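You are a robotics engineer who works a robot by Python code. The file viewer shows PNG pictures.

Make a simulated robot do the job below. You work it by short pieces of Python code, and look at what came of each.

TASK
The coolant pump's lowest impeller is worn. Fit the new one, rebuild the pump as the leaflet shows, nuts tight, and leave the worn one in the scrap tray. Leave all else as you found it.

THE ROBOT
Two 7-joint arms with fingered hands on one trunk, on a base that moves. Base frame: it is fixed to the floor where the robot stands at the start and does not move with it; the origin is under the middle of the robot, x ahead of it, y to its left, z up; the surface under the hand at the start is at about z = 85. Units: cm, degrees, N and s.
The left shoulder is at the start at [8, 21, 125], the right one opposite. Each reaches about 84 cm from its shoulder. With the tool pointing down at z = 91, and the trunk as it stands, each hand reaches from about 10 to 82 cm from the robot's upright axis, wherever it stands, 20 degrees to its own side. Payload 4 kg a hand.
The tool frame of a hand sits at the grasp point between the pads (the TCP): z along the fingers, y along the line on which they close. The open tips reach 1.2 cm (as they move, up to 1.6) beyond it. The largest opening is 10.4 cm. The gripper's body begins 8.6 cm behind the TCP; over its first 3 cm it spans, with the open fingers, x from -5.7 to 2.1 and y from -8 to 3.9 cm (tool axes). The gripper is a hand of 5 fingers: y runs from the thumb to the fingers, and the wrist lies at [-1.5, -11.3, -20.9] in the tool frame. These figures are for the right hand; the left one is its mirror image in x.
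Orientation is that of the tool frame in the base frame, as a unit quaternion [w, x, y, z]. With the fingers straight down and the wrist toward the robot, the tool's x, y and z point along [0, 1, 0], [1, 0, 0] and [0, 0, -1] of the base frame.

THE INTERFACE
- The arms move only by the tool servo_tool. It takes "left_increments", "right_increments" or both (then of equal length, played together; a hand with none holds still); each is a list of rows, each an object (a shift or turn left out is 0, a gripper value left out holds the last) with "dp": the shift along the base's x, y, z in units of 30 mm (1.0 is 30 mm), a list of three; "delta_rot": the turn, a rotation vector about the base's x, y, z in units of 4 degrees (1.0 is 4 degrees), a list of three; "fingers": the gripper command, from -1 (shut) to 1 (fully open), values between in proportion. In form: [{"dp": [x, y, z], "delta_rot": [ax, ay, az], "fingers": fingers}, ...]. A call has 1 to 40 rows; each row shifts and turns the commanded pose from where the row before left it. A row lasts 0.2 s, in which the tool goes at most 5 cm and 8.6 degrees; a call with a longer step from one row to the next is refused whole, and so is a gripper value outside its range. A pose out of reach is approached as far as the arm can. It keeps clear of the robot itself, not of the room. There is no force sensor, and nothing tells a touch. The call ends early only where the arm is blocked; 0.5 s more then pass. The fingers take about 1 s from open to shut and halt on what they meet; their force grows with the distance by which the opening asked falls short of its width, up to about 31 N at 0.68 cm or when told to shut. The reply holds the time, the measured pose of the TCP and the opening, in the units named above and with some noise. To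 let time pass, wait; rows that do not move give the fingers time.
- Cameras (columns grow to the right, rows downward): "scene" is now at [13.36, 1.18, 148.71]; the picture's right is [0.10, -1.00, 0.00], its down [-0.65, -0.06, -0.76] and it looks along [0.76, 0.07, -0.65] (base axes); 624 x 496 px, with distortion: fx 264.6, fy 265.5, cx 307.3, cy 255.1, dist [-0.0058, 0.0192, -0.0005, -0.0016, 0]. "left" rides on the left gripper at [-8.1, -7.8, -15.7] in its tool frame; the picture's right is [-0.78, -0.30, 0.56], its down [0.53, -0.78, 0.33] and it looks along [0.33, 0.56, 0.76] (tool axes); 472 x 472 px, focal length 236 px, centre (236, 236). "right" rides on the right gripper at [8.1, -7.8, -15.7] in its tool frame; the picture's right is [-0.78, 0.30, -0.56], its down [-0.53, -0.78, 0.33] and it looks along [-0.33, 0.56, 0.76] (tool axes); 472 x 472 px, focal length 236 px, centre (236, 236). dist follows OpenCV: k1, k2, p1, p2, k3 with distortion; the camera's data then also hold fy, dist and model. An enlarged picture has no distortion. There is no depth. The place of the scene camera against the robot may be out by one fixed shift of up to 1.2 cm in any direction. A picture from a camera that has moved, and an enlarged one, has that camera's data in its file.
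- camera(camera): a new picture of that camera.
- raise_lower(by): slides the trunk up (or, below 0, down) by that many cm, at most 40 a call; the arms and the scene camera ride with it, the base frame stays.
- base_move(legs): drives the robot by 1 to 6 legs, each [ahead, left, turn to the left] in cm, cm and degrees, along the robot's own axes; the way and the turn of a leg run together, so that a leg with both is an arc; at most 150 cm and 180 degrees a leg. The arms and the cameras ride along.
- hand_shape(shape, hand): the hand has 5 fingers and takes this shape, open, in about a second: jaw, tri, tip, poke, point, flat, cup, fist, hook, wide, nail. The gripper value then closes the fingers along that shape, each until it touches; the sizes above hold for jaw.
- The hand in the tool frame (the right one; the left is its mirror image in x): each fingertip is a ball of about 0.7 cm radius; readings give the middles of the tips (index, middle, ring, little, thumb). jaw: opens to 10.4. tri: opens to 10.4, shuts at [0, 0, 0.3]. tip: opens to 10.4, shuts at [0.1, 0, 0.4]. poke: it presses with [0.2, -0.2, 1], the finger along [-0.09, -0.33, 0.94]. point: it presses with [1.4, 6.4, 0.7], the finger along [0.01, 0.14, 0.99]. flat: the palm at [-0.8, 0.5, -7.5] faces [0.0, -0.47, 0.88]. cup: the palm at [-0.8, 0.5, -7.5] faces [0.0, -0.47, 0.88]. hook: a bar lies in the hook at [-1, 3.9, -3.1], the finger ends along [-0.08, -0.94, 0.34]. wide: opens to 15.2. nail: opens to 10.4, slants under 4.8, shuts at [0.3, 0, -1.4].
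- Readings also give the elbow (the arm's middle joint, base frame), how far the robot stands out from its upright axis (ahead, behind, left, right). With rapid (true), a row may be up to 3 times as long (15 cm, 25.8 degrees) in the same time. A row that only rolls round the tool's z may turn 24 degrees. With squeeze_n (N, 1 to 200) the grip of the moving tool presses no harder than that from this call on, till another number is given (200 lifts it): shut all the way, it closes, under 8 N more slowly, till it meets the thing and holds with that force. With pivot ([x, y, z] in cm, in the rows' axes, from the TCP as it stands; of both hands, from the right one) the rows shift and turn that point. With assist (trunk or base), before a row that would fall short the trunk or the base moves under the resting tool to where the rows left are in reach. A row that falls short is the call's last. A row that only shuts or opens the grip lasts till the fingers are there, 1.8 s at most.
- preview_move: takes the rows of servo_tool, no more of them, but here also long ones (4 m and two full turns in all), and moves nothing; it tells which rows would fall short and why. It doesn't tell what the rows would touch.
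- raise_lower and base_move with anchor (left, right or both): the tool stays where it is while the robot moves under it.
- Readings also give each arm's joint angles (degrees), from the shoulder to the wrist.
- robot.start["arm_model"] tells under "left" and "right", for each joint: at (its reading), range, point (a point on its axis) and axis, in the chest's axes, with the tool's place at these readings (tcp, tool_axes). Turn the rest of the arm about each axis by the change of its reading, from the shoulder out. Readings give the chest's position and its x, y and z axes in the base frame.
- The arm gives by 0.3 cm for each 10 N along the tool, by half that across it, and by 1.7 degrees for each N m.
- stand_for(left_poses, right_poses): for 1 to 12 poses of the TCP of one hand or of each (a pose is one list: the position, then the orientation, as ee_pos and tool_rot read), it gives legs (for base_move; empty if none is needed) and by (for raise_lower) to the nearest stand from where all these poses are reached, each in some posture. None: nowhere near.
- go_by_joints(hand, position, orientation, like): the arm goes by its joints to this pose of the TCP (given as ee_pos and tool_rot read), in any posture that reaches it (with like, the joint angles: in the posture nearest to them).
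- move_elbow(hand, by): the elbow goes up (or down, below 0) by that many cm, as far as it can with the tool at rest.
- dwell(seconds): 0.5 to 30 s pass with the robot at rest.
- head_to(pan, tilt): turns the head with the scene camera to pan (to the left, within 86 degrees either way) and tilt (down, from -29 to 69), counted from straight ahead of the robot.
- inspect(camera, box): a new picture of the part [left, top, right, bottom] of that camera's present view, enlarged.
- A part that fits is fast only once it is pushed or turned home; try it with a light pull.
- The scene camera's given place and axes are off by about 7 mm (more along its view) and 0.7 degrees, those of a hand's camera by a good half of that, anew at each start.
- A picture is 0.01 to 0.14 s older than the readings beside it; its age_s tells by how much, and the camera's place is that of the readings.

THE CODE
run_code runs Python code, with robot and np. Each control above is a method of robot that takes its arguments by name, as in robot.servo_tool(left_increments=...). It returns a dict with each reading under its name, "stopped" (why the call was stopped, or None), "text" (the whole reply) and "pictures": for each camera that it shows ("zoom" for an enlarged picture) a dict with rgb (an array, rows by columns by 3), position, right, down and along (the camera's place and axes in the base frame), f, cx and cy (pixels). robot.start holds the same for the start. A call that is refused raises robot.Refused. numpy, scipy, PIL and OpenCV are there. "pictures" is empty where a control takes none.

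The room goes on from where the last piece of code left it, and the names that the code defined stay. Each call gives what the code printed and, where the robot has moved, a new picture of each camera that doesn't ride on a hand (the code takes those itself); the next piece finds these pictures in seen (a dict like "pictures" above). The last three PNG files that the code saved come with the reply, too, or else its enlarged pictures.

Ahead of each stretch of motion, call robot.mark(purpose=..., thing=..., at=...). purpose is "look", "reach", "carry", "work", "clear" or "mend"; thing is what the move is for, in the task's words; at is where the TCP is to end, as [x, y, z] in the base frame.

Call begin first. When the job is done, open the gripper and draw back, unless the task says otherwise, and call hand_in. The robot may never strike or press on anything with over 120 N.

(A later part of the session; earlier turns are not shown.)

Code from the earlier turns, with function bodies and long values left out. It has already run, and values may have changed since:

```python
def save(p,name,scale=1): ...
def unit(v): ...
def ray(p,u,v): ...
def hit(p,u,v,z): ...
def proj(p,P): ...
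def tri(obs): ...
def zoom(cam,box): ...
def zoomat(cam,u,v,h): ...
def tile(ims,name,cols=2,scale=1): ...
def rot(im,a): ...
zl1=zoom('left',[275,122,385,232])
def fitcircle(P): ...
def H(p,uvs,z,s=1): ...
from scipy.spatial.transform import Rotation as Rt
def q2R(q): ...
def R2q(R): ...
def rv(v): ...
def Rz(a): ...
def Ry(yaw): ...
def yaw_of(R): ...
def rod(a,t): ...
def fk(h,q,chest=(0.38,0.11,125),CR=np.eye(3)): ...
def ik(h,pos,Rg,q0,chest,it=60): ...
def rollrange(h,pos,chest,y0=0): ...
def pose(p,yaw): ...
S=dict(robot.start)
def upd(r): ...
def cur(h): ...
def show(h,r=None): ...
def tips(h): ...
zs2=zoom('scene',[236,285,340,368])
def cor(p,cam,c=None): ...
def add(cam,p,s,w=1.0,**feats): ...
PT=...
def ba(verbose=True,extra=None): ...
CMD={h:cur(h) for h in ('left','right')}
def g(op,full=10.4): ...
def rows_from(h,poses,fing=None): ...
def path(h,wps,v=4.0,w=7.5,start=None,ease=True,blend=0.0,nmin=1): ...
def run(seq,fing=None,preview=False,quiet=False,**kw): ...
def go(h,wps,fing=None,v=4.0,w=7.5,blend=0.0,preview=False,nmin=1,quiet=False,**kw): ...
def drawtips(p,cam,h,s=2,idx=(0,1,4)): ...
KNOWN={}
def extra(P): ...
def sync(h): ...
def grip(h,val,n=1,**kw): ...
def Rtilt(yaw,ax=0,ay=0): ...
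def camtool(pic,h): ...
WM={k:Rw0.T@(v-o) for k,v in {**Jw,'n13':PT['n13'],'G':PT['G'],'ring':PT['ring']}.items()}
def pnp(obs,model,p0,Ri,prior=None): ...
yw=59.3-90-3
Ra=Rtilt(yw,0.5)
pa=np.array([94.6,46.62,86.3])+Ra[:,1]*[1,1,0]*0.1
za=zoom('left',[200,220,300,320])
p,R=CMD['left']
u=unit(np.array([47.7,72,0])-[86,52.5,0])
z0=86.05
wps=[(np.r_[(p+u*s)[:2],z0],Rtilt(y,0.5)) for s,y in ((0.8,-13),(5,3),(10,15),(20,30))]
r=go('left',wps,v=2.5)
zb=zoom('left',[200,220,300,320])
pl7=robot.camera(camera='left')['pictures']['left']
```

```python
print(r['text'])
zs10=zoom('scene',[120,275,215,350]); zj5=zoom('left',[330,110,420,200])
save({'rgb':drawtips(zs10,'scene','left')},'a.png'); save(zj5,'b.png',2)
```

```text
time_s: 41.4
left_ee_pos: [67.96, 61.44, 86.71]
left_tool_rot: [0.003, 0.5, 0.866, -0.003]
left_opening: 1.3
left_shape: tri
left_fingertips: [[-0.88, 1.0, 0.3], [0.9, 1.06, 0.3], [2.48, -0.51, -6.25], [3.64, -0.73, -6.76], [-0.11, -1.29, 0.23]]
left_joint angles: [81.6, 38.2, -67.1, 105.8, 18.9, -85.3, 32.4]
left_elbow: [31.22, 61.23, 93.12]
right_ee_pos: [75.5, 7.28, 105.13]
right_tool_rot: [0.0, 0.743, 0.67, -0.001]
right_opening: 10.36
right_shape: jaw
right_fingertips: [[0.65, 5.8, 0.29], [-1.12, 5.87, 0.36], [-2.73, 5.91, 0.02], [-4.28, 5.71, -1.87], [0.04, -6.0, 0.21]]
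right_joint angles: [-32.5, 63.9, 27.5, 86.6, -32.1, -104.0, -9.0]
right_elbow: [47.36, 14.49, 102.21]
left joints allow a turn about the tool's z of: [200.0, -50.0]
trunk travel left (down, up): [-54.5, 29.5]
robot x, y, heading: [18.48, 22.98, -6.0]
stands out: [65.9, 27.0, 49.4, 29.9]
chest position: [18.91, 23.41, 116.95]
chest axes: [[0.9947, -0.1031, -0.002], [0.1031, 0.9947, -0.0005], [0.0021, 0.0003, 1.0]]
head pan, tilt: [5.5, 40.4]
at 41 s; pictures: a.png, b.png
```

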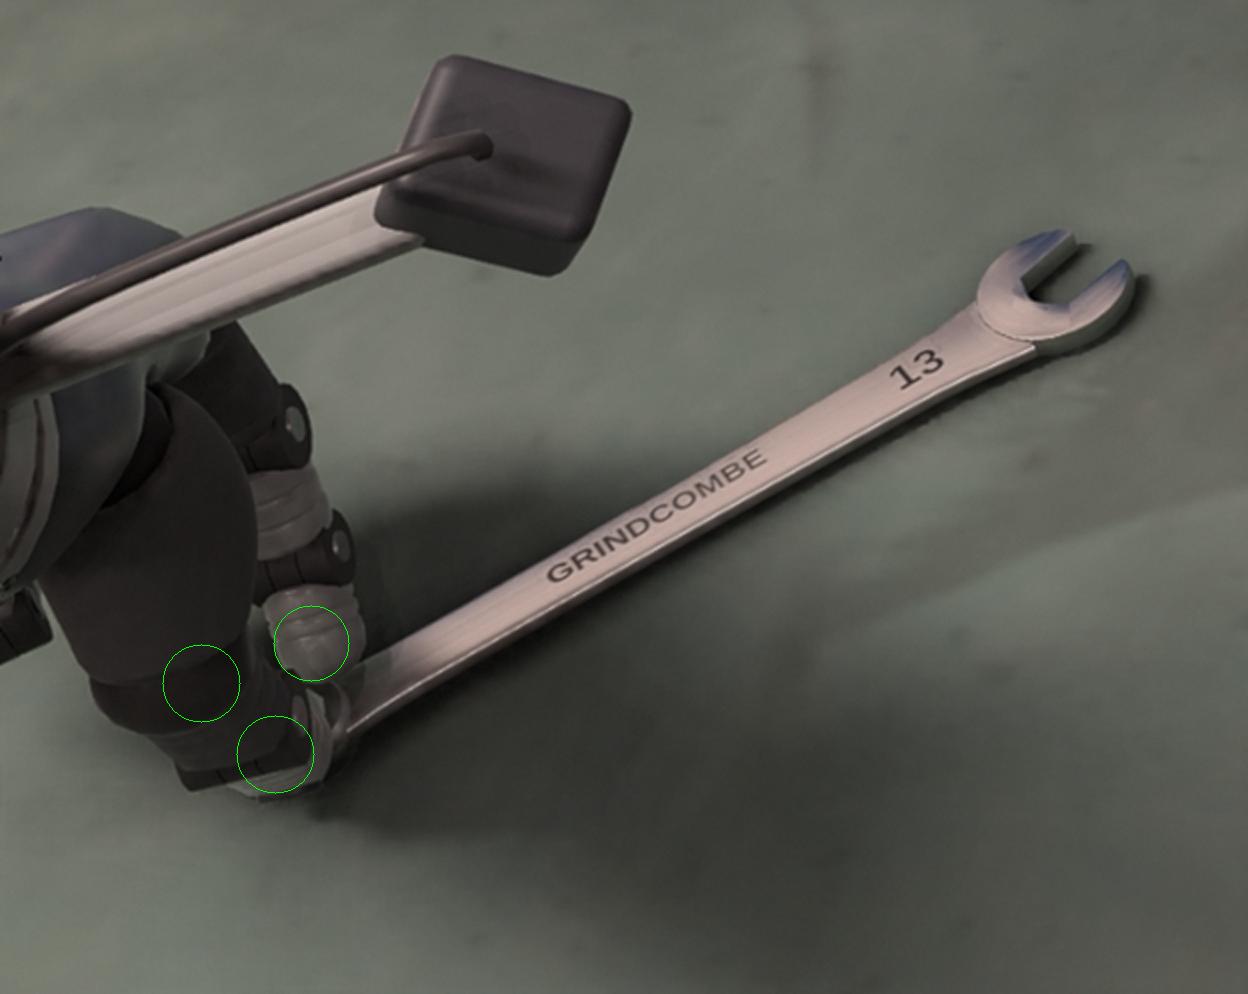

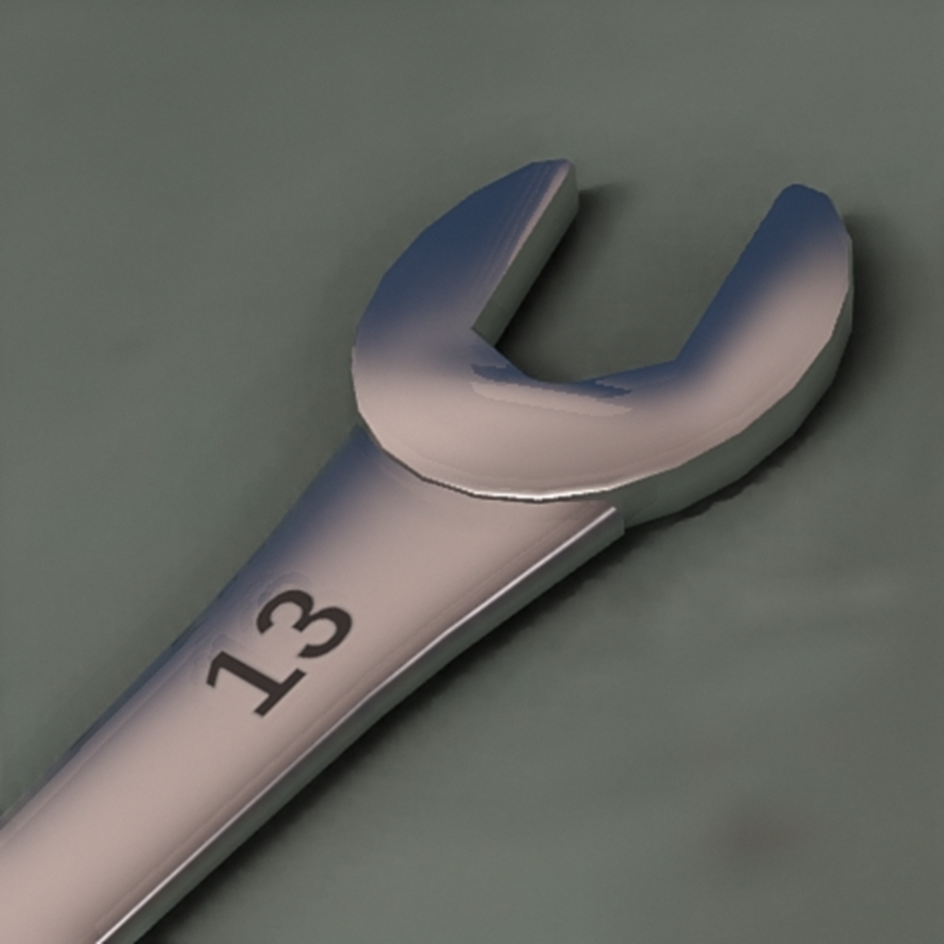

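```python
qs=cor(zs10,'scene'); ql=cor(zj5,'left'); qb=cor(zb,'left')
print('n13',tri([(qs,917/2,369/2),(ql,280/2,652/2)]))
print('j1',tri([(qs,1021/2,279/2),(ql,471/2,328/2)]))
print('j2',tri([(qs,1068/2,305/2),(ql,675/2,360/2)]))
print('G',tri([(qs,560/2,574/2),(qb,630/1.5,124/1.5)]))
obs=[(ql,'n13',280/2,652/2),(ql,'j1',471/2,328/2),(ql,'j2',675/2,360/2),(qb,'G',630/1.5,124/1.5)]
pw,Rwr,e=pnp(obs,WM,[79,51,85.3],Rz(137)); print(pw,Rt.from_matrix(Rwr).as_euler('ZYX',degrees=True),e,'ring mid',pw+Rwr@[WM['ring'][0],0.28,0.2])
print(tips('left')[[0,1,4]])
# arm model against the readings
def fkS(h):
    return fk(h,S[h+'_joint angles'],S['chest position'],np.array(S['chest axes']))[0], fk(h,S[h+'_joint angles'],S['chest position'],np.array(S['chest axes']).T)[0]
print(fkS('left'),cur('left')[0])
```

```text
n13 (array([76.18, 52.75, 85.72]), [np.float64(0.020858889840159888), np.float64(0.02085888984016609)])
j1 (array([78.57, 51.46, 85.66]), [np.float64(0.030728510083336193), np.float64(0.030728510083345314)])
j2 (array([77.86, 50.3 , 85.69]), [np.float64(0.029008619820469306), np.float64(0.02900861982047015)])
G (array([71.49, 57.91, 85.46]), [np.float64(0.034830157111129564), np.float64(0.03483015711112929)])
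[78.75 50.69 85.2 ] [134.23  -1.    -1.2 ] 0.9976585238801399 ring mid [68.06 61.27 85.66]
[[69.27 61.18 86.42]
 [68.43 62.75 86.4 ]
 [66.9  60.7  86.48]]
(array([59.19, 70.6 , 87.03]), array([67.89, 61.33, 86.81])) [67.96 61.44 86.71]
at 41 s; pictures: none, as the robot has not moved
```

```python
sync('left'); p,R=CMD['left']
wps=[(np.r_[p[:2]+u[:2]*2,86.45],Rtilt(33,0.5)),((57.5,66.9,86.35),Rtilt(40,0.5)),((47.8,72,86.25),Rtilt(45,0.5))]
robot.mark(purpose='mend',thing='wrench',at=[47.8,72,86.3])
r=go('left',wps,v=2.8); print(S['left_fingertips'])
zb=zoom('left',[200,220,300,320]); pl7=robot.camera(camera='left')['pictures']['left']; zj5=zoom('left',[330,110,420,200])
tile([zb,zj5],'a.png',2,1.5); save(pl7,'b.png',2)
```

```text
left t 44.5 pos [47.97 72.18 85.67] yaw 45.1 tilt 1.4 open 0.59 q [100.0, 8.2, -31.7, 120.8, 13.2, -92.4, -11.7] elbow [27.51, 45.77, 87.03] 
   meas-cmd [ 0.17  0.18 -0.58] [-0.1   0.95  0.08]
[[-0.84, 0.52, 0.35], [0.91, 0.69, 0.28], [2.5, -0.59, -6.24], [3.59, -0.69, -6.75], [0.02, -0.96, 0.18]]
at 45 s; pictures: scene, a.png, b.png
```

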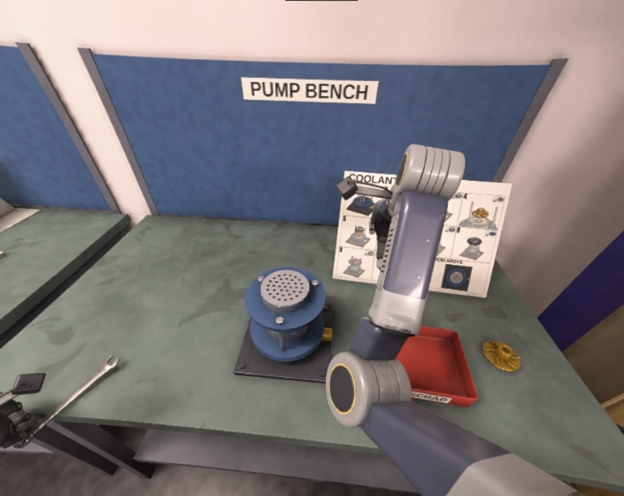

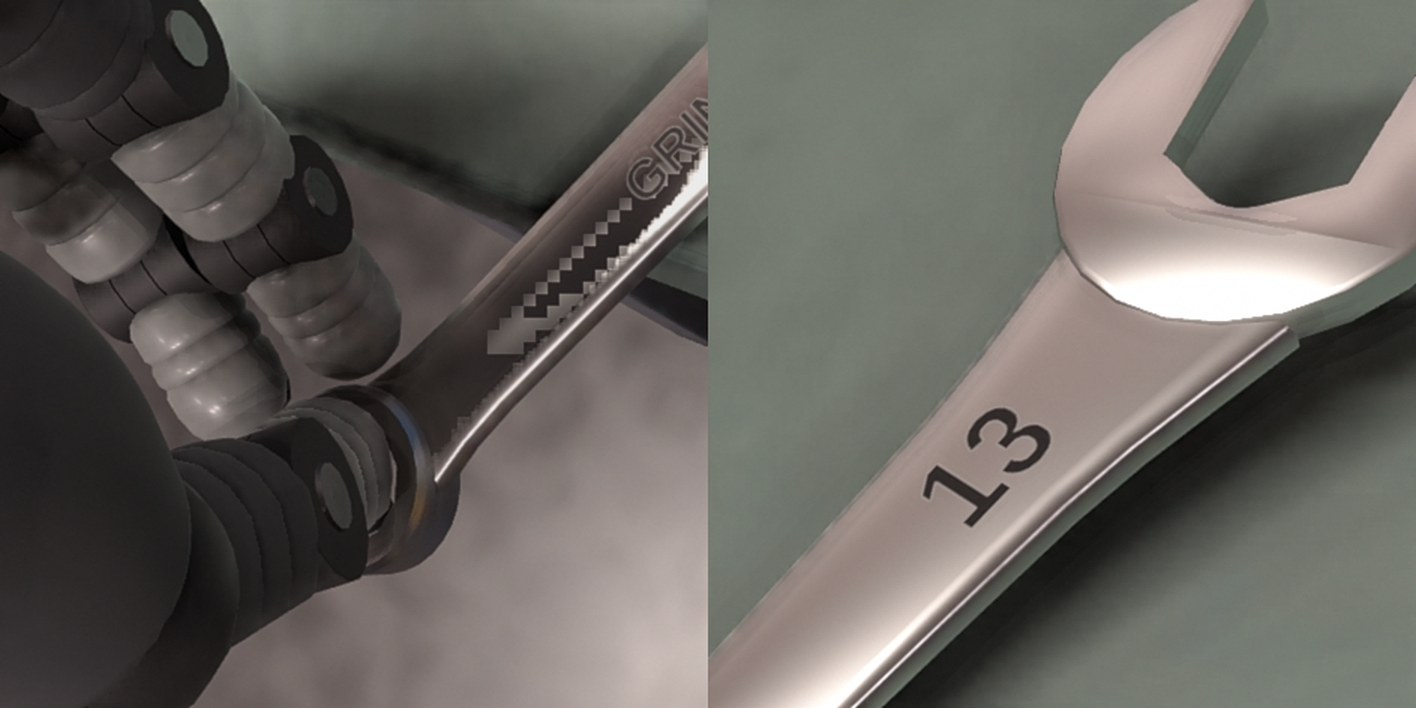

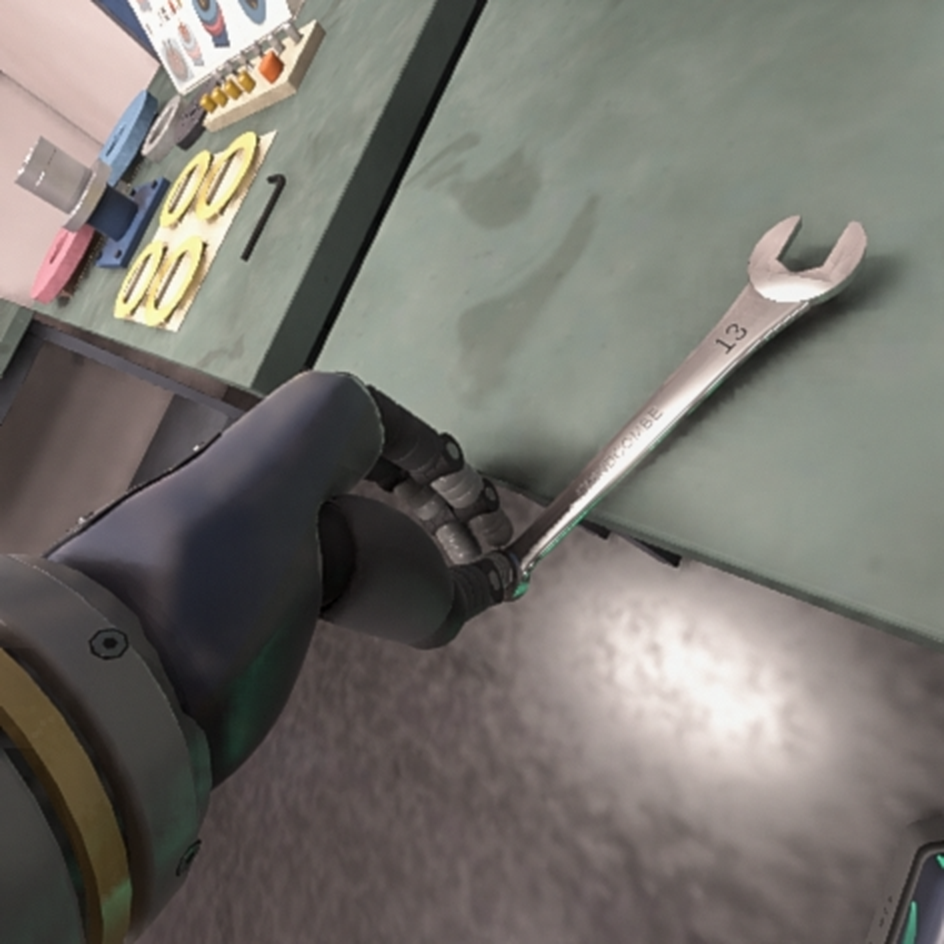

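```python
ql=cor(zj5,'left'); qb=cor(zb,'left')
zs11=zoom('scene',[0,345,130,450]); save({'rgb':drawtips(zs11,'scene','left')},'a.png')
obs=[(ql,'n13',(988-708)/1.5,467/1.5),(ql,'j1',(1164-708)/1.5,153/1.5),(ql,'j2',(1349-708)/1.5,185/1.5),(qb,'G',647/1.5,180/1.5)]
pw,Rwr,e=pnp(obs,WM,[60,64,86.3],Rz(150)); print(pw,Rt.from_matrix(Rwr).as_euler('ZYX',degrees=True),e,'ring mid',pw+Rwr@[WM['ring'][0],0.28,0.2])
print(tips('left')[[0,1,4]])
zc=zoom('left',[215,250,285,320]); save({'rgb':drawtips(zc,'left','left')},'b.png')
```

```text
[60.01 63.21 86.46] [146.66   7.13  -4.59] 1.2029096096108947 ring mid [47.35 71.18 84.76]
[[48.92 71.95 85.3 ]
 [47.81 73.31 85.38]
 [47.27 71.51 85.51]]
at 45 s; pictures: a.png, b.png
```

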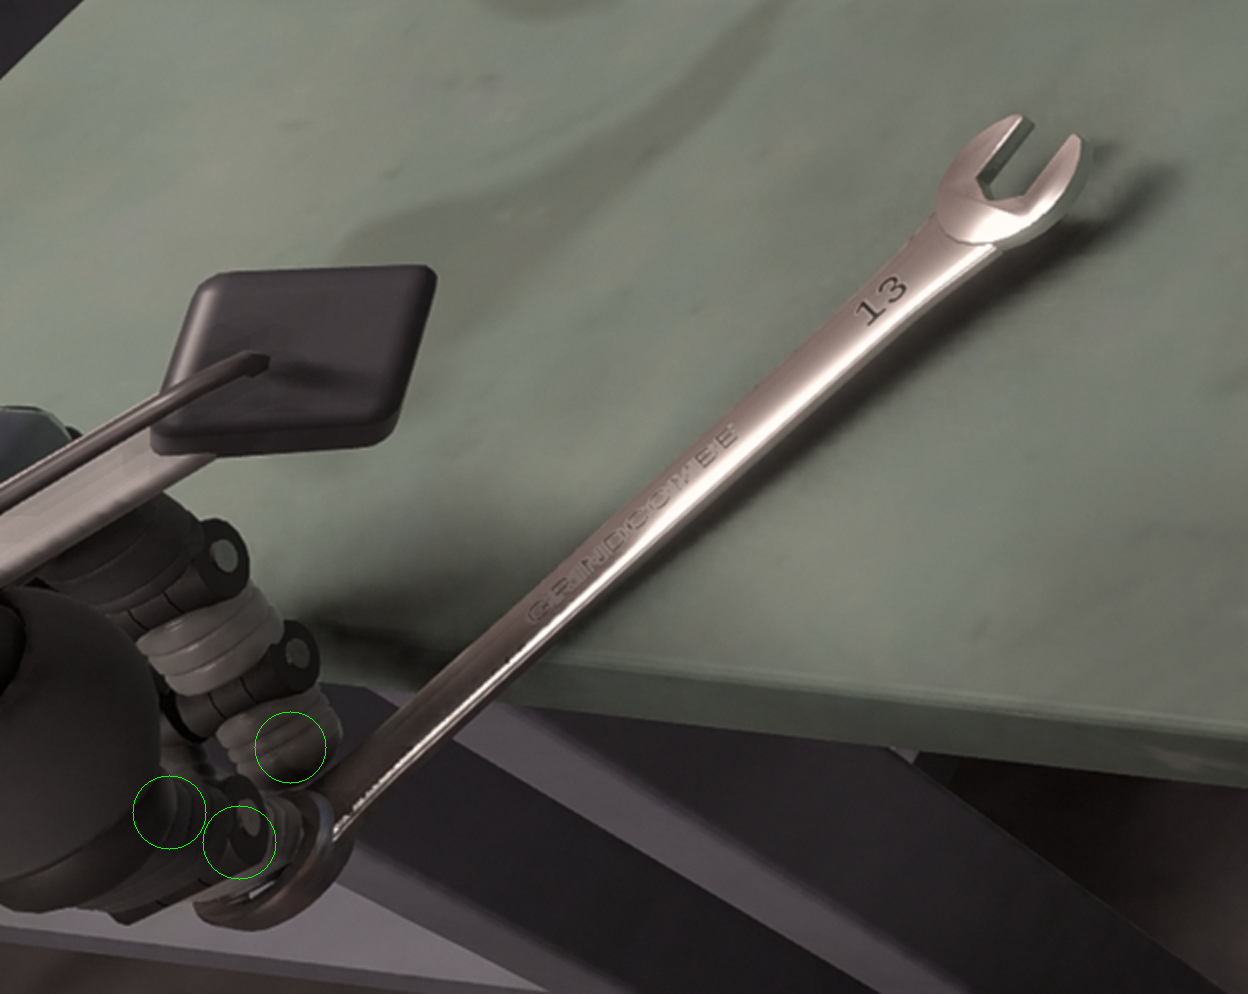

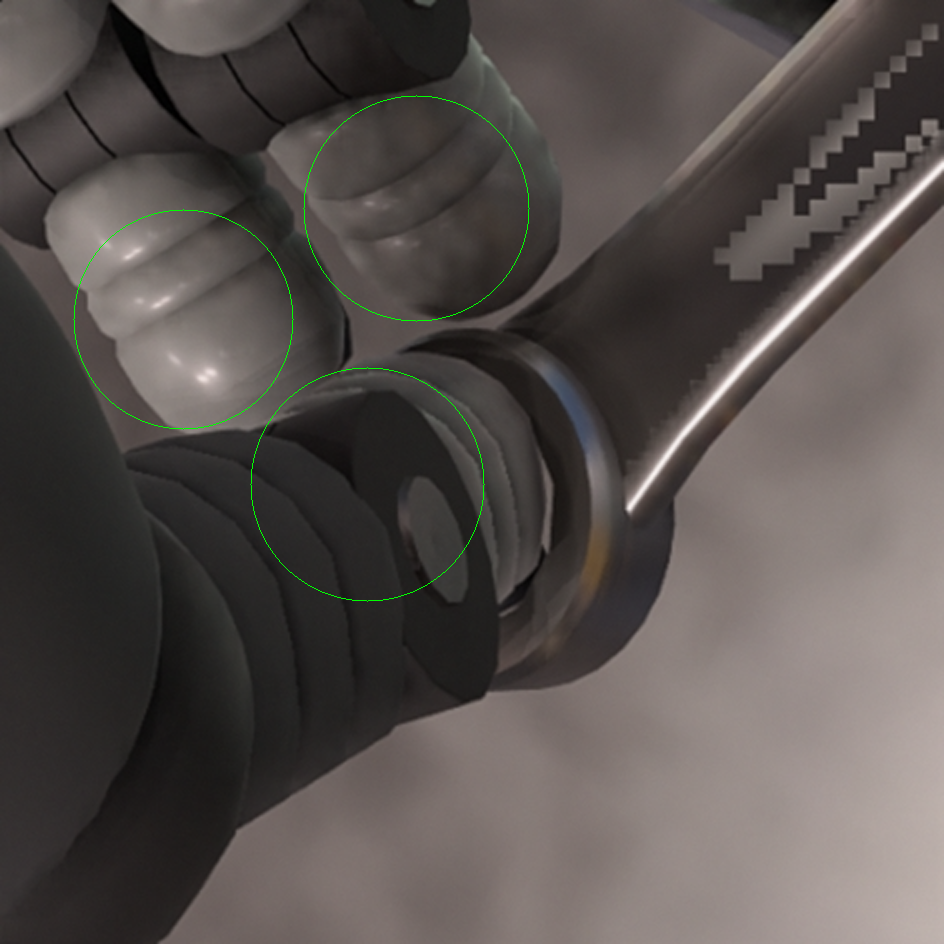

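```python
p,R=CMD['left']; 
CMD['left']=(np.array([47.9,72.1,85.65]),cur('left')[1])
p,R=CMD['left']
robot.mark(purpose='reach',thing='wrench',at=[47.4,71.3,85.6])
Rw=Rtilt(50.7,-2)
ps=path('left',[(p+[0,0,1.9],R)],v=0.55)
ps+=path('left',[(np.array([47.45,71.35,87.5]),Rw)],start=ps[-1],nmin=3)
f=[None]*len(ps); f[-4]=g(3.3)
r=run({'left':ps},{'left':f}); print(S['left_fingertips'])
zb=zoom('left',[200,220,300,320]); zj5=zoom('left',[320,110,440,230]); zs11=zoom('scene',[0,345,130,450])
tile([zb,zj5],'a.png',2,1.5); save({'rgb':drawtips(zs11,'scene','left')},'b.png')
```

```text
left t 46.6 pos [47.55 71.33 87.52] yaw 50.6 tilt 2.1 open 3.3 q [89.5, 4.8, -21.3, 126.2, 8.8, -92.0, -7.9] elbow [27.83, 44.03, 86.97] 
   meas-cmd [ 0.1  -0.02  0.02] [ 0.24  0.14 -0.1 ]
[[-0.82, 2.41, 0.44], [0.89, 2.36, 0.36], [2.52, -0.76, -5.6], [3.56, -0.83, -6.21], [0.02, -2.5, 0.3]]
at 47 s; pictures: scene, a.png, b.png
```

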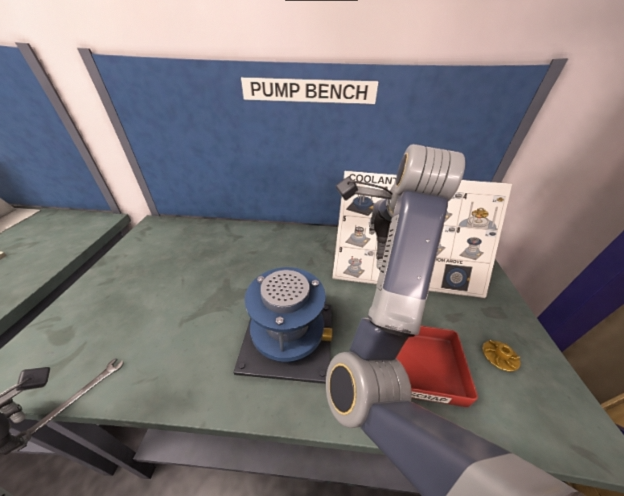

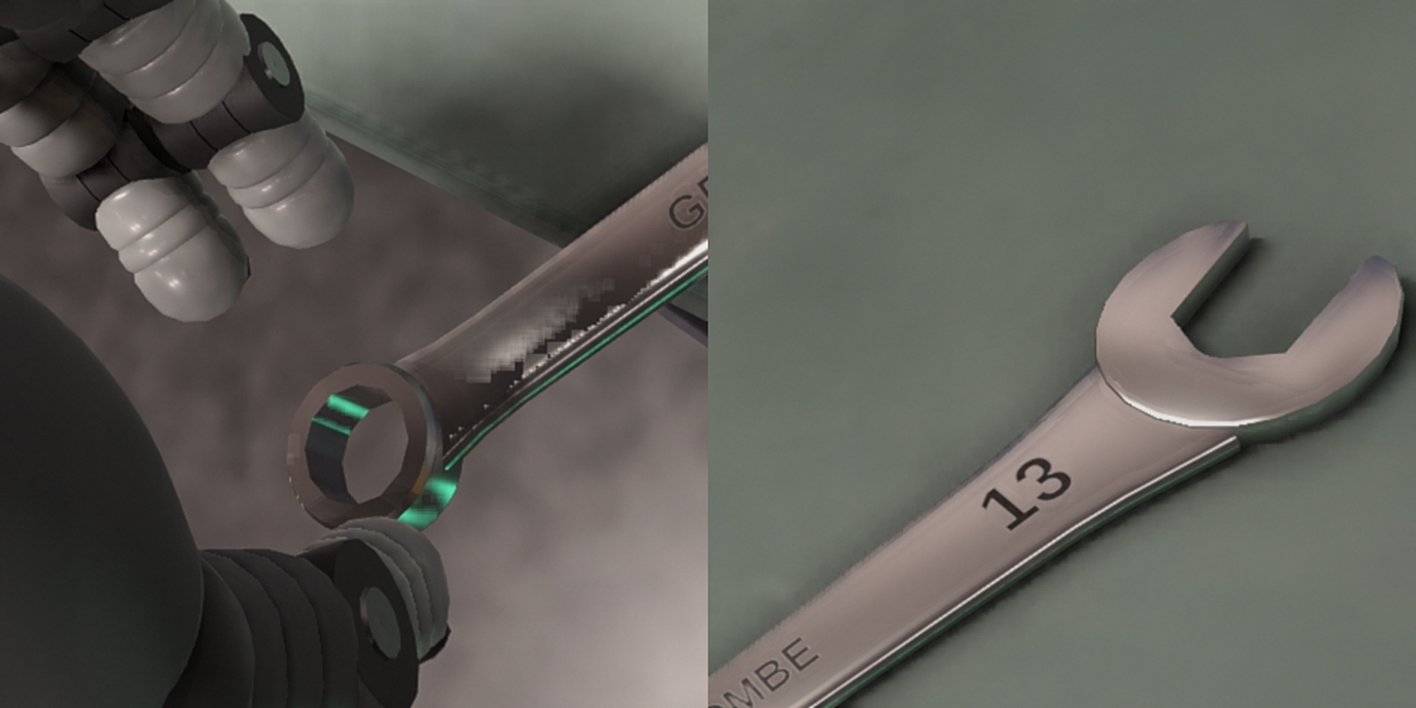

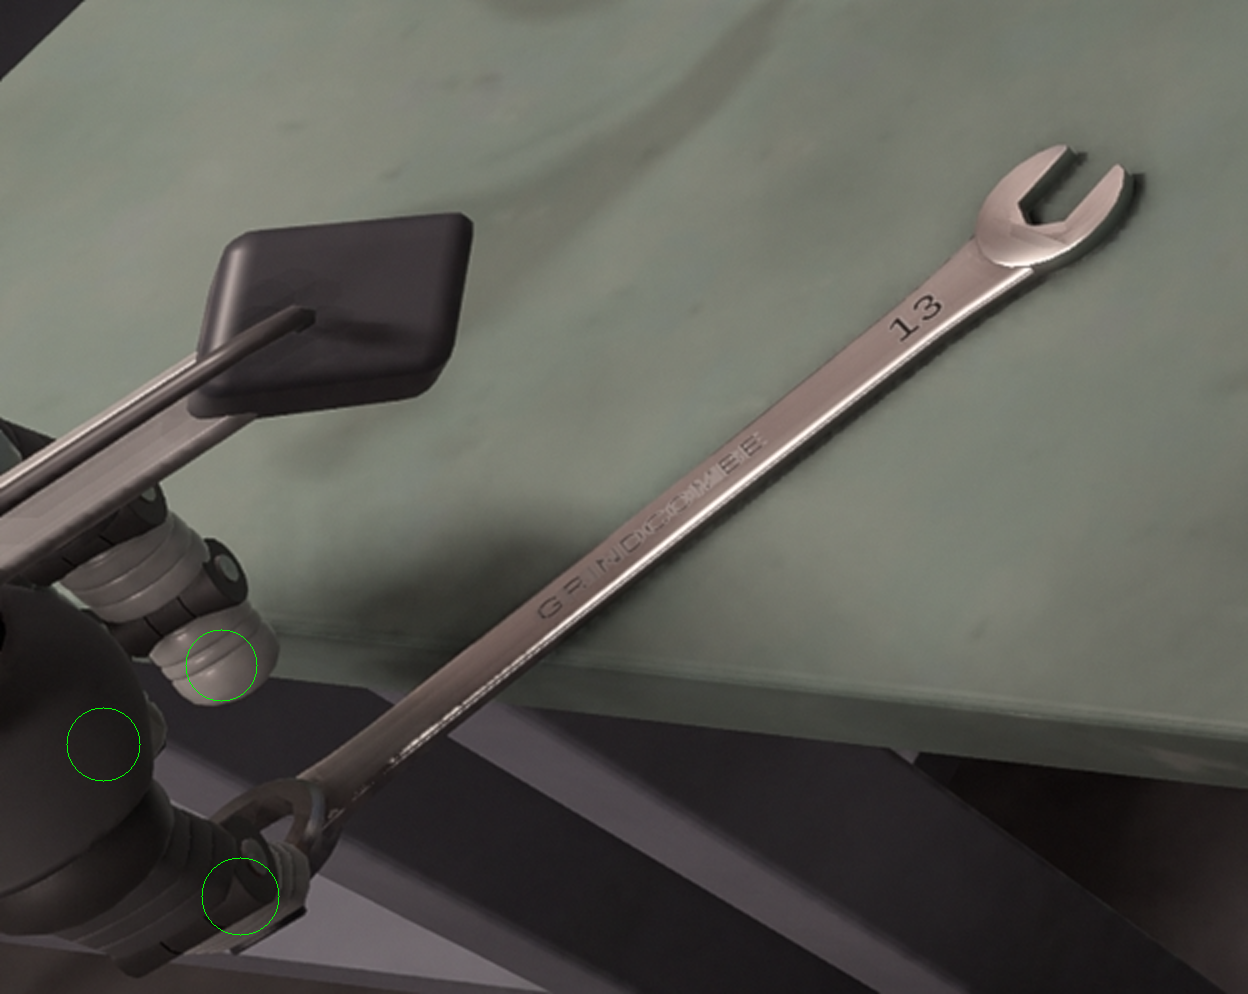

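```python
add('left',zj5,1.5,0.6,n13e=(1027-708,493),j1e=(1171-708,317),j2e=(1284-708,353)); add('left',zb,1.5,0.6,Ge=(687,211))
add('scene',zs11,2,n13e=(916,317),j1e=(1017,203),j2e=(1066,222),Ge=(549,609))
PT.update(n13e=[57.5,65,85.5],j1e=[60,64,85.5],j2e=[59,63,85.5],Ge=[51.5,68.5,85.5])
def extra(P): return np.r_[np.concatenate([(P[k]-t)/s for k,(t,s) in KNOWN.items()]),(P['n13e'][2]-P['n13'][2])/0.08,(P['j1e'][2]-P['n13e'][2]-0.05)/0.05,(P['j2e'][2]-P['n13e'][2]-0.05)/0.05,(P['j1'][2]-P['n13'][2]-0.05)/0.05,(P['j2'][2]-P['n13'][2]-0.05)/0.05]
ba(extra=extra)
qb=cor(zb,'left'); rg=hit(qb,356/1.5,445/1.5,PT['Ge'][2]+0.22); print(rg, PT['n13e']+unit(PT['Ge']-PT['n13e'])*11.87, np.degrees(np.arctan2(*(rg-PT['n13e'])[[1,0]])))
```

```text
scene [-0.16  1.01 -0.02  0.44  0.5  -0.37] sd [0.13 0.14 0.12 0.09 0.09 0.1 ]
left [-0.15  0.32 -0.2  -0.05  0.28  0.14] sd [0.06 0.06 0.11 0.06 0.07 0.09]
right [-0.  0.  0.  0. -0. -0.] sd [0.25 0.25 0.25 0.25 0.25 0.25]
A [ 59.91  27.5  100.89] sd [0.07 0.06 0.1 ]
B [ 69.18  20.81 100.89] sd [0.08 0.06 0.1 ]
C [ 70.33  32.18 100.89] sd [0.07 0.06 0.1 ]
G [91.19 42.73 85.42] sd [0.12 0.07 0.19]
Ge [51.52 68.63 85.23] sd [0.08 0.15 0.25]
S [ 66.51  26.84 102.28] sd [0.11 0.06 0.14]
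bBL [75.85 34.43 86.54] sd [0.1  0.08 0.2 ]
bBR [74.07 17.51 86.54] sd [0.2  0.09 0.2 ]
bFL [58.94 36.12 86.54] sd [0.1  0.08 0.2 ]
f1i [93.27 41.18 92.68] sd [0.1  0.07 0.12]
f1m [93.76 42.85 92.72] sd [0.11 0.07 0.12]
f1t [89.26 43.17 92.71] sd [0.09 0.07 0.12]
f2i [93.1  41.79 89.7 ] sd [0.11 0.07 0.12]
f2t [88.9 43.  89.7] sd [0.09 0.07 0.11]
f3i [96.01 44.14 87.38] sd [0.11 0.07 0.11]
f3m [97.06 45.61 87.31] sd [0.11 0.07 0.11]
f3t [92.53 47.48 87.08] sd [0.09 0.07 0.11]
j1 [89.26 33.28 85.38] sd [0.09 0.06 0.13]
j1e [59.87 63.89 85.36] sd [0.09 0.08 0.14]
j2 [87.93 33.3  85.39] sd [0.09 0.06 0.13]
j2e [59.46 62.62 85.34] sd [0.09 0.08 0.13]
n13 [89.28 35.97 85.34] sd [0.09 0.05 0.12]
n13e [57.32 64.69 85.31] sd [0.08 0.08 0.13]
ring [92.53 47.39 85.78] sd [0.12 0.06 0.14]
ring2 [94.42 46.34 85.99] sd [0.19 0.08 0.22]
t1 [103.28  41.58  84.97] sd [0.2  0.07 0.22]
rms px 1.499273208169122 worst [(('left', 5, 'ring2'), np.float64(5.0)), (('left', 4, 'f1t'), np.float64(4.5)), (('left', 4, 'f1m'), np.float64(4.0)), (('left', 3, 'G'), np.float64(3.6))] view dev [0.02 0.03 0.01 0.03 0.02 0.01]
[47.43 71.33 85.45] [47.49 71.35 85.18] 146.13359056189793
at 47 s; pictures: none, as the robot has not moved
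```

```python
Rw=Rtilt(50.0,-2)
off=cur('left')[0]-CMD['left'][0]
tgt=np.array([47.45,71.33,85.38])+Rw[:,1]*[1,1,0]*0.12
robot.mark(purpose='reach',thing='wrench',at=list(tgt))
r=go('left',[(tgt-0.5*off,Rw)],v=1.0)
r=grip('left',-1,squeeze_n=10); show('left',r); print(S['left_fingertips'])
za=zoom('left',[200,220,300,320]); zja=zoom('left',[340,110,460,230])
r=grip('left',-1,n=3,squeeze_n=200); show('left',r); print(S['left_fingertips'])
zb=zoom('left',[200,220,300,320]); zjb=zoom('left',[340,110,460,230])
tile([za,zja,zb,zjb],'a.png',2,1.3)
```

```text
left t 47.7 pos [47.61 71.3  85.23] yaw 49.9 tilt 2.1 open 3.28 q [89.9, 1.0, -20.4, 124.2, 9.1, -86.8, -10.8] elbow [27.75, 42.2, 86.89] 
   meas-cmd [ 0.13 -0.13 -0.14] [-0.12 -0.2  -0.14]
left t 49.0 pos [47.62 71.3  85.25] yaw 50.0 tilt 2.3 open 1.11 q [89.9, 1.0, -20.4, 124.2, 9.1, -86.8, -10.8] elbow [27.75, 42.2, 86.89] 
[[-0.89, 1.23, 0.46], [0.89, 1.26, 0.42], [2.56, -0.72, -5.74], [3.61, -0.9, -6.27], [0.07, -1.64, 0.29]]
left t 50.1 pos [47.62 71.31 85.25] yaw 50.0 tilt 2.3 open 0.33 q [89.9, 1.0, -20.4, 124.2, 9.1, -86.7, -10.8] elbow [27.75, 42.2, 86.89] 
[[-0.97, 0.21, 0.16], [0.98, -0.07, -0.24], [2.48, -0.56, -6.46], [3.69, -0.62, -6.98], [-0.08, 0.34, -0.32]]
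at 50 s; pictures: scene, a.png
```

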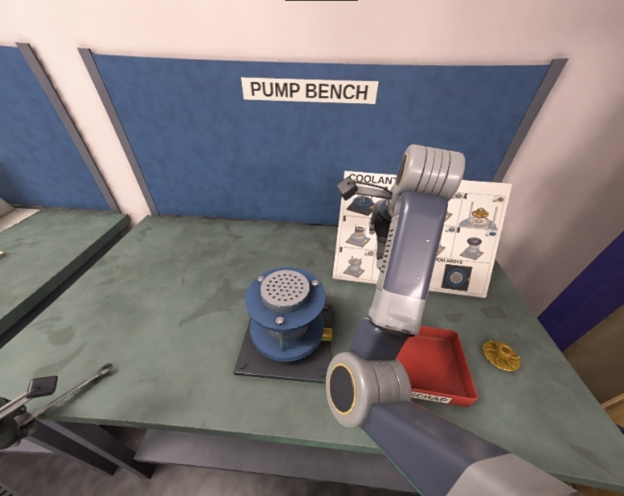

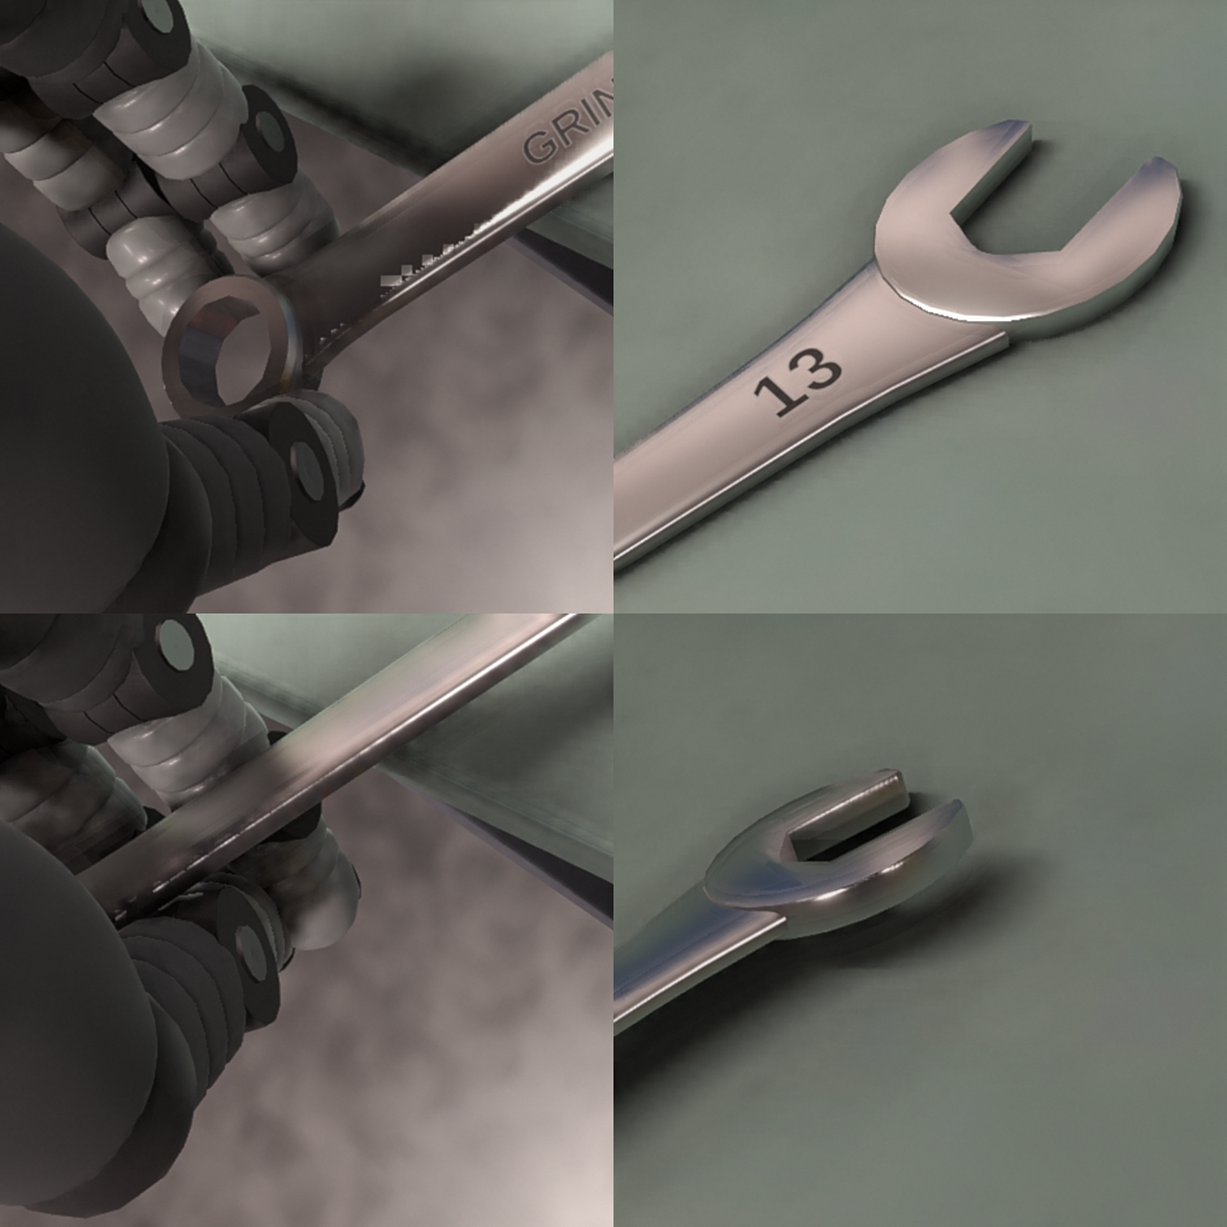

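```python
pl8=robot.camera(camera='left')['pictures']['left']; save(pl8,'a.png',2)
zs12=zoom('scene',[0,345,130,450]); save(zs12,'b.png',2)
zc=zoom('left',[160,200,300,340]); save(zc,'c.png',2)
```

```text
at 50 s; pictures: a.png, b.png, c.png
```

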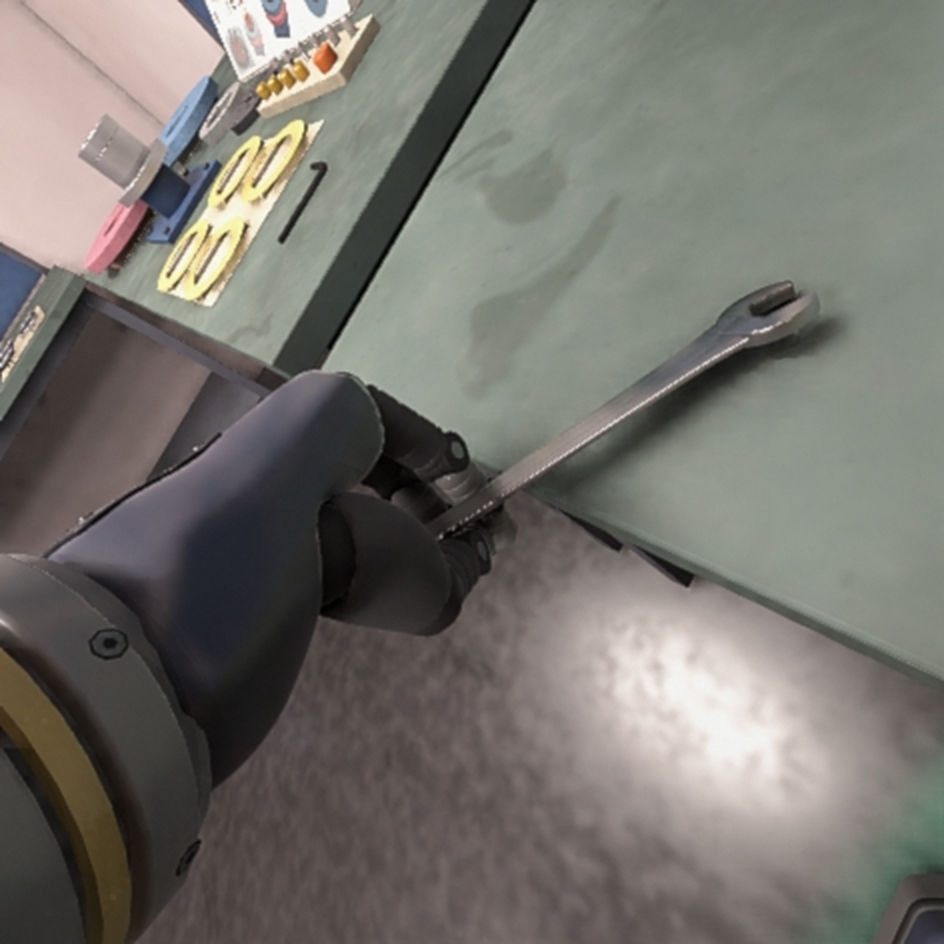

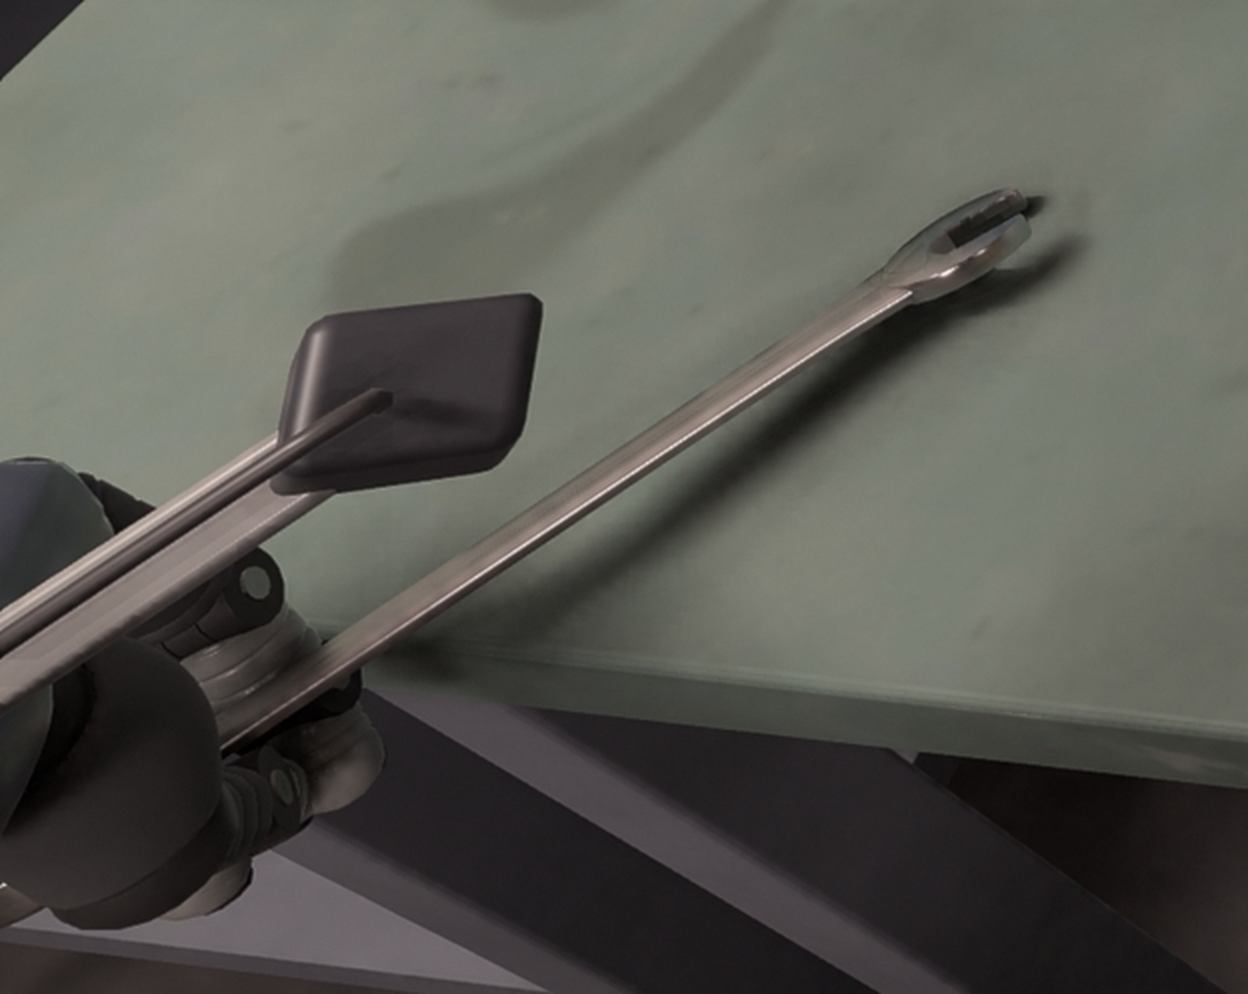

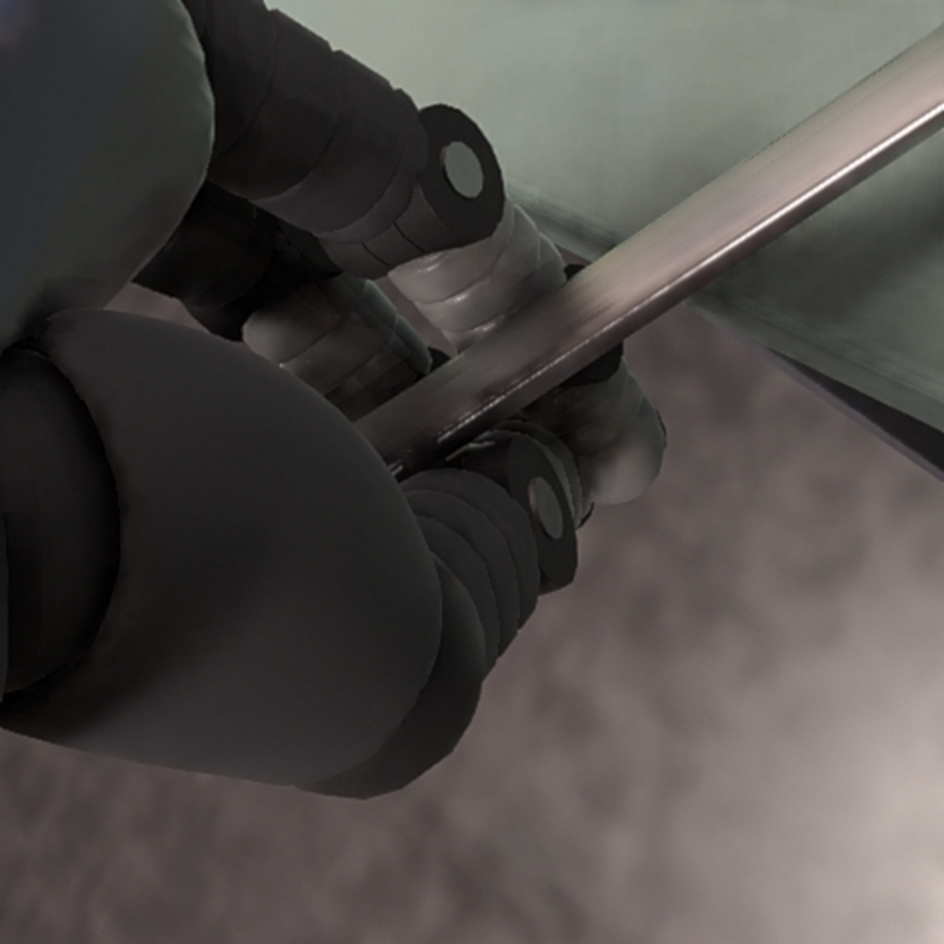

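```python
for k in ('j1','j2','tip1','tip2'): WM[k+'b']=WM[k]*[1,1,-1]
WM['n13'][2]=0.2; WM['G'][2]=0.2; WM['ring'][2]=0.43
ql=cor(zjb,'left'); qs=cor(zs12,'scene'); qc=cor(zc,'left')
obs=[(ql,'j2b',(791-614)/1.3,(830-614)/1.3),(ql,'j1b',(830-614)/1.3,(861-614)/1.3),(ql,'tip2b',(897-614)/1.3,(770-614)/1.3),(ql,'tip1b',(960-614)/1.3,(800-614)/1.3),(qs,'j2b',947/2,232/2),(qs,'tip1b',1020/2,213/2)]
def linecon(pic,u,v,p,R):
    dd=ray(pic,u,v); o=p+R@[0,0.28,0]; n=unit(np.cross(dd,R[:,0])); return (o-pic['position'])@n*50
pw,Rwr,e=pnp(obs,WM,[58,66,85.9],Rz(150)@rv([np.radians(225),0,0]),prior=lambda p,R:[linecon(qc,420/2,432/2,p,R),linecon(qc,900/2,105/2,p,R),linecon(qs,250/2,720/2,p,R),linecon(qs,700/2,418/2,p,R)])
print(pw,Rt.from_matrix(Rwr).as_euler('ZYX',degrees=True),e,'ring mid',pw+Rwr@[15.04,0.28,0],'com',pw+Rwr@[6.8,0.28,0])
p,R=cur('left'); print('in tool: jaw',R.T@(pw-p),'axis',R.T@Rwr[:,0]); print(tips('left')[[0,1,4]])
edge_x=lambda y:50.66+(y-67.31)*0.104
q=cor(zs12,'scene'); print([ (hit(q,u/2,v/2,84.9)) for u,v in [(560,655),(900,690),(1240,727)]],edge_x(70))
# nut corner directions
q=cor(zs2,'scene'); zn=PT['A'][2]-0.25
def hexang(q,uv,z,s):
    P=H(q,uv,z,s)[:,:2]; c=P.mean(0); a=np.arctan2(*(P-c).T[::-1]); return c,np.degrees(np.angle(np.exp(6j*a).mean()))/6%60,np.linalg.norm(P-c,axis=1).mean()
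print('A',hexang(q,[(562,677),(599,696),(595,736),(553,757),(515,737),(520,696)],zn,2))
print('B',hexang(q,[(946,239),(980,257),(980,289),(943,304),(908,287),(910,255)],zn,2))
print('C',hexang(q,[(353,190),(384,209),(376,241),(338,255),(307,236),(315,204)],zn,2))
q=cor(zl1,'left')
print('A',hexang(q,[(567,775),(597,735),(647,729),(668,765),(638,808),(587,812)],zn,2.5))
```

```text
[58.91 64.29 85.55] [ 146.83   -8.56 -155.67] 1.3837335571411453 ring mid [46.59 72.66 87.67] com [53.41 68.2  86.44]
in tool: jaw [-13.16   1.9   -0.18] axis [ 0.98 -0.11 -0.16]
[[48.5  70.85 85.1 ]
 [46.82 71.88 85.48]
 [47.89 71.51 85.58]]
[array([50.77, 68.14, 84.9 ]), array([50.11, 61.08, 84.9 ]), array([49.42, 54.11, 84.9 ])] 50.93976
A (array([59.98, 27.5 ]), np.float64(59.053805613349446), np.float64(0.7441760687411012))
B (array([69.18, 20.82]), np.float64(57.19522633996725), np.float64(0.7649724753859871))
C (array([70.34, 32.15]), np.float64(55.34462713215216), np.float64(0.7738515630642898))
A (array([59.9 , 27.52]), np.float64(54.690163740921484), np.float64(0.7831675894398332))
at 50 s; pictures: none, as the robot has not moved
```

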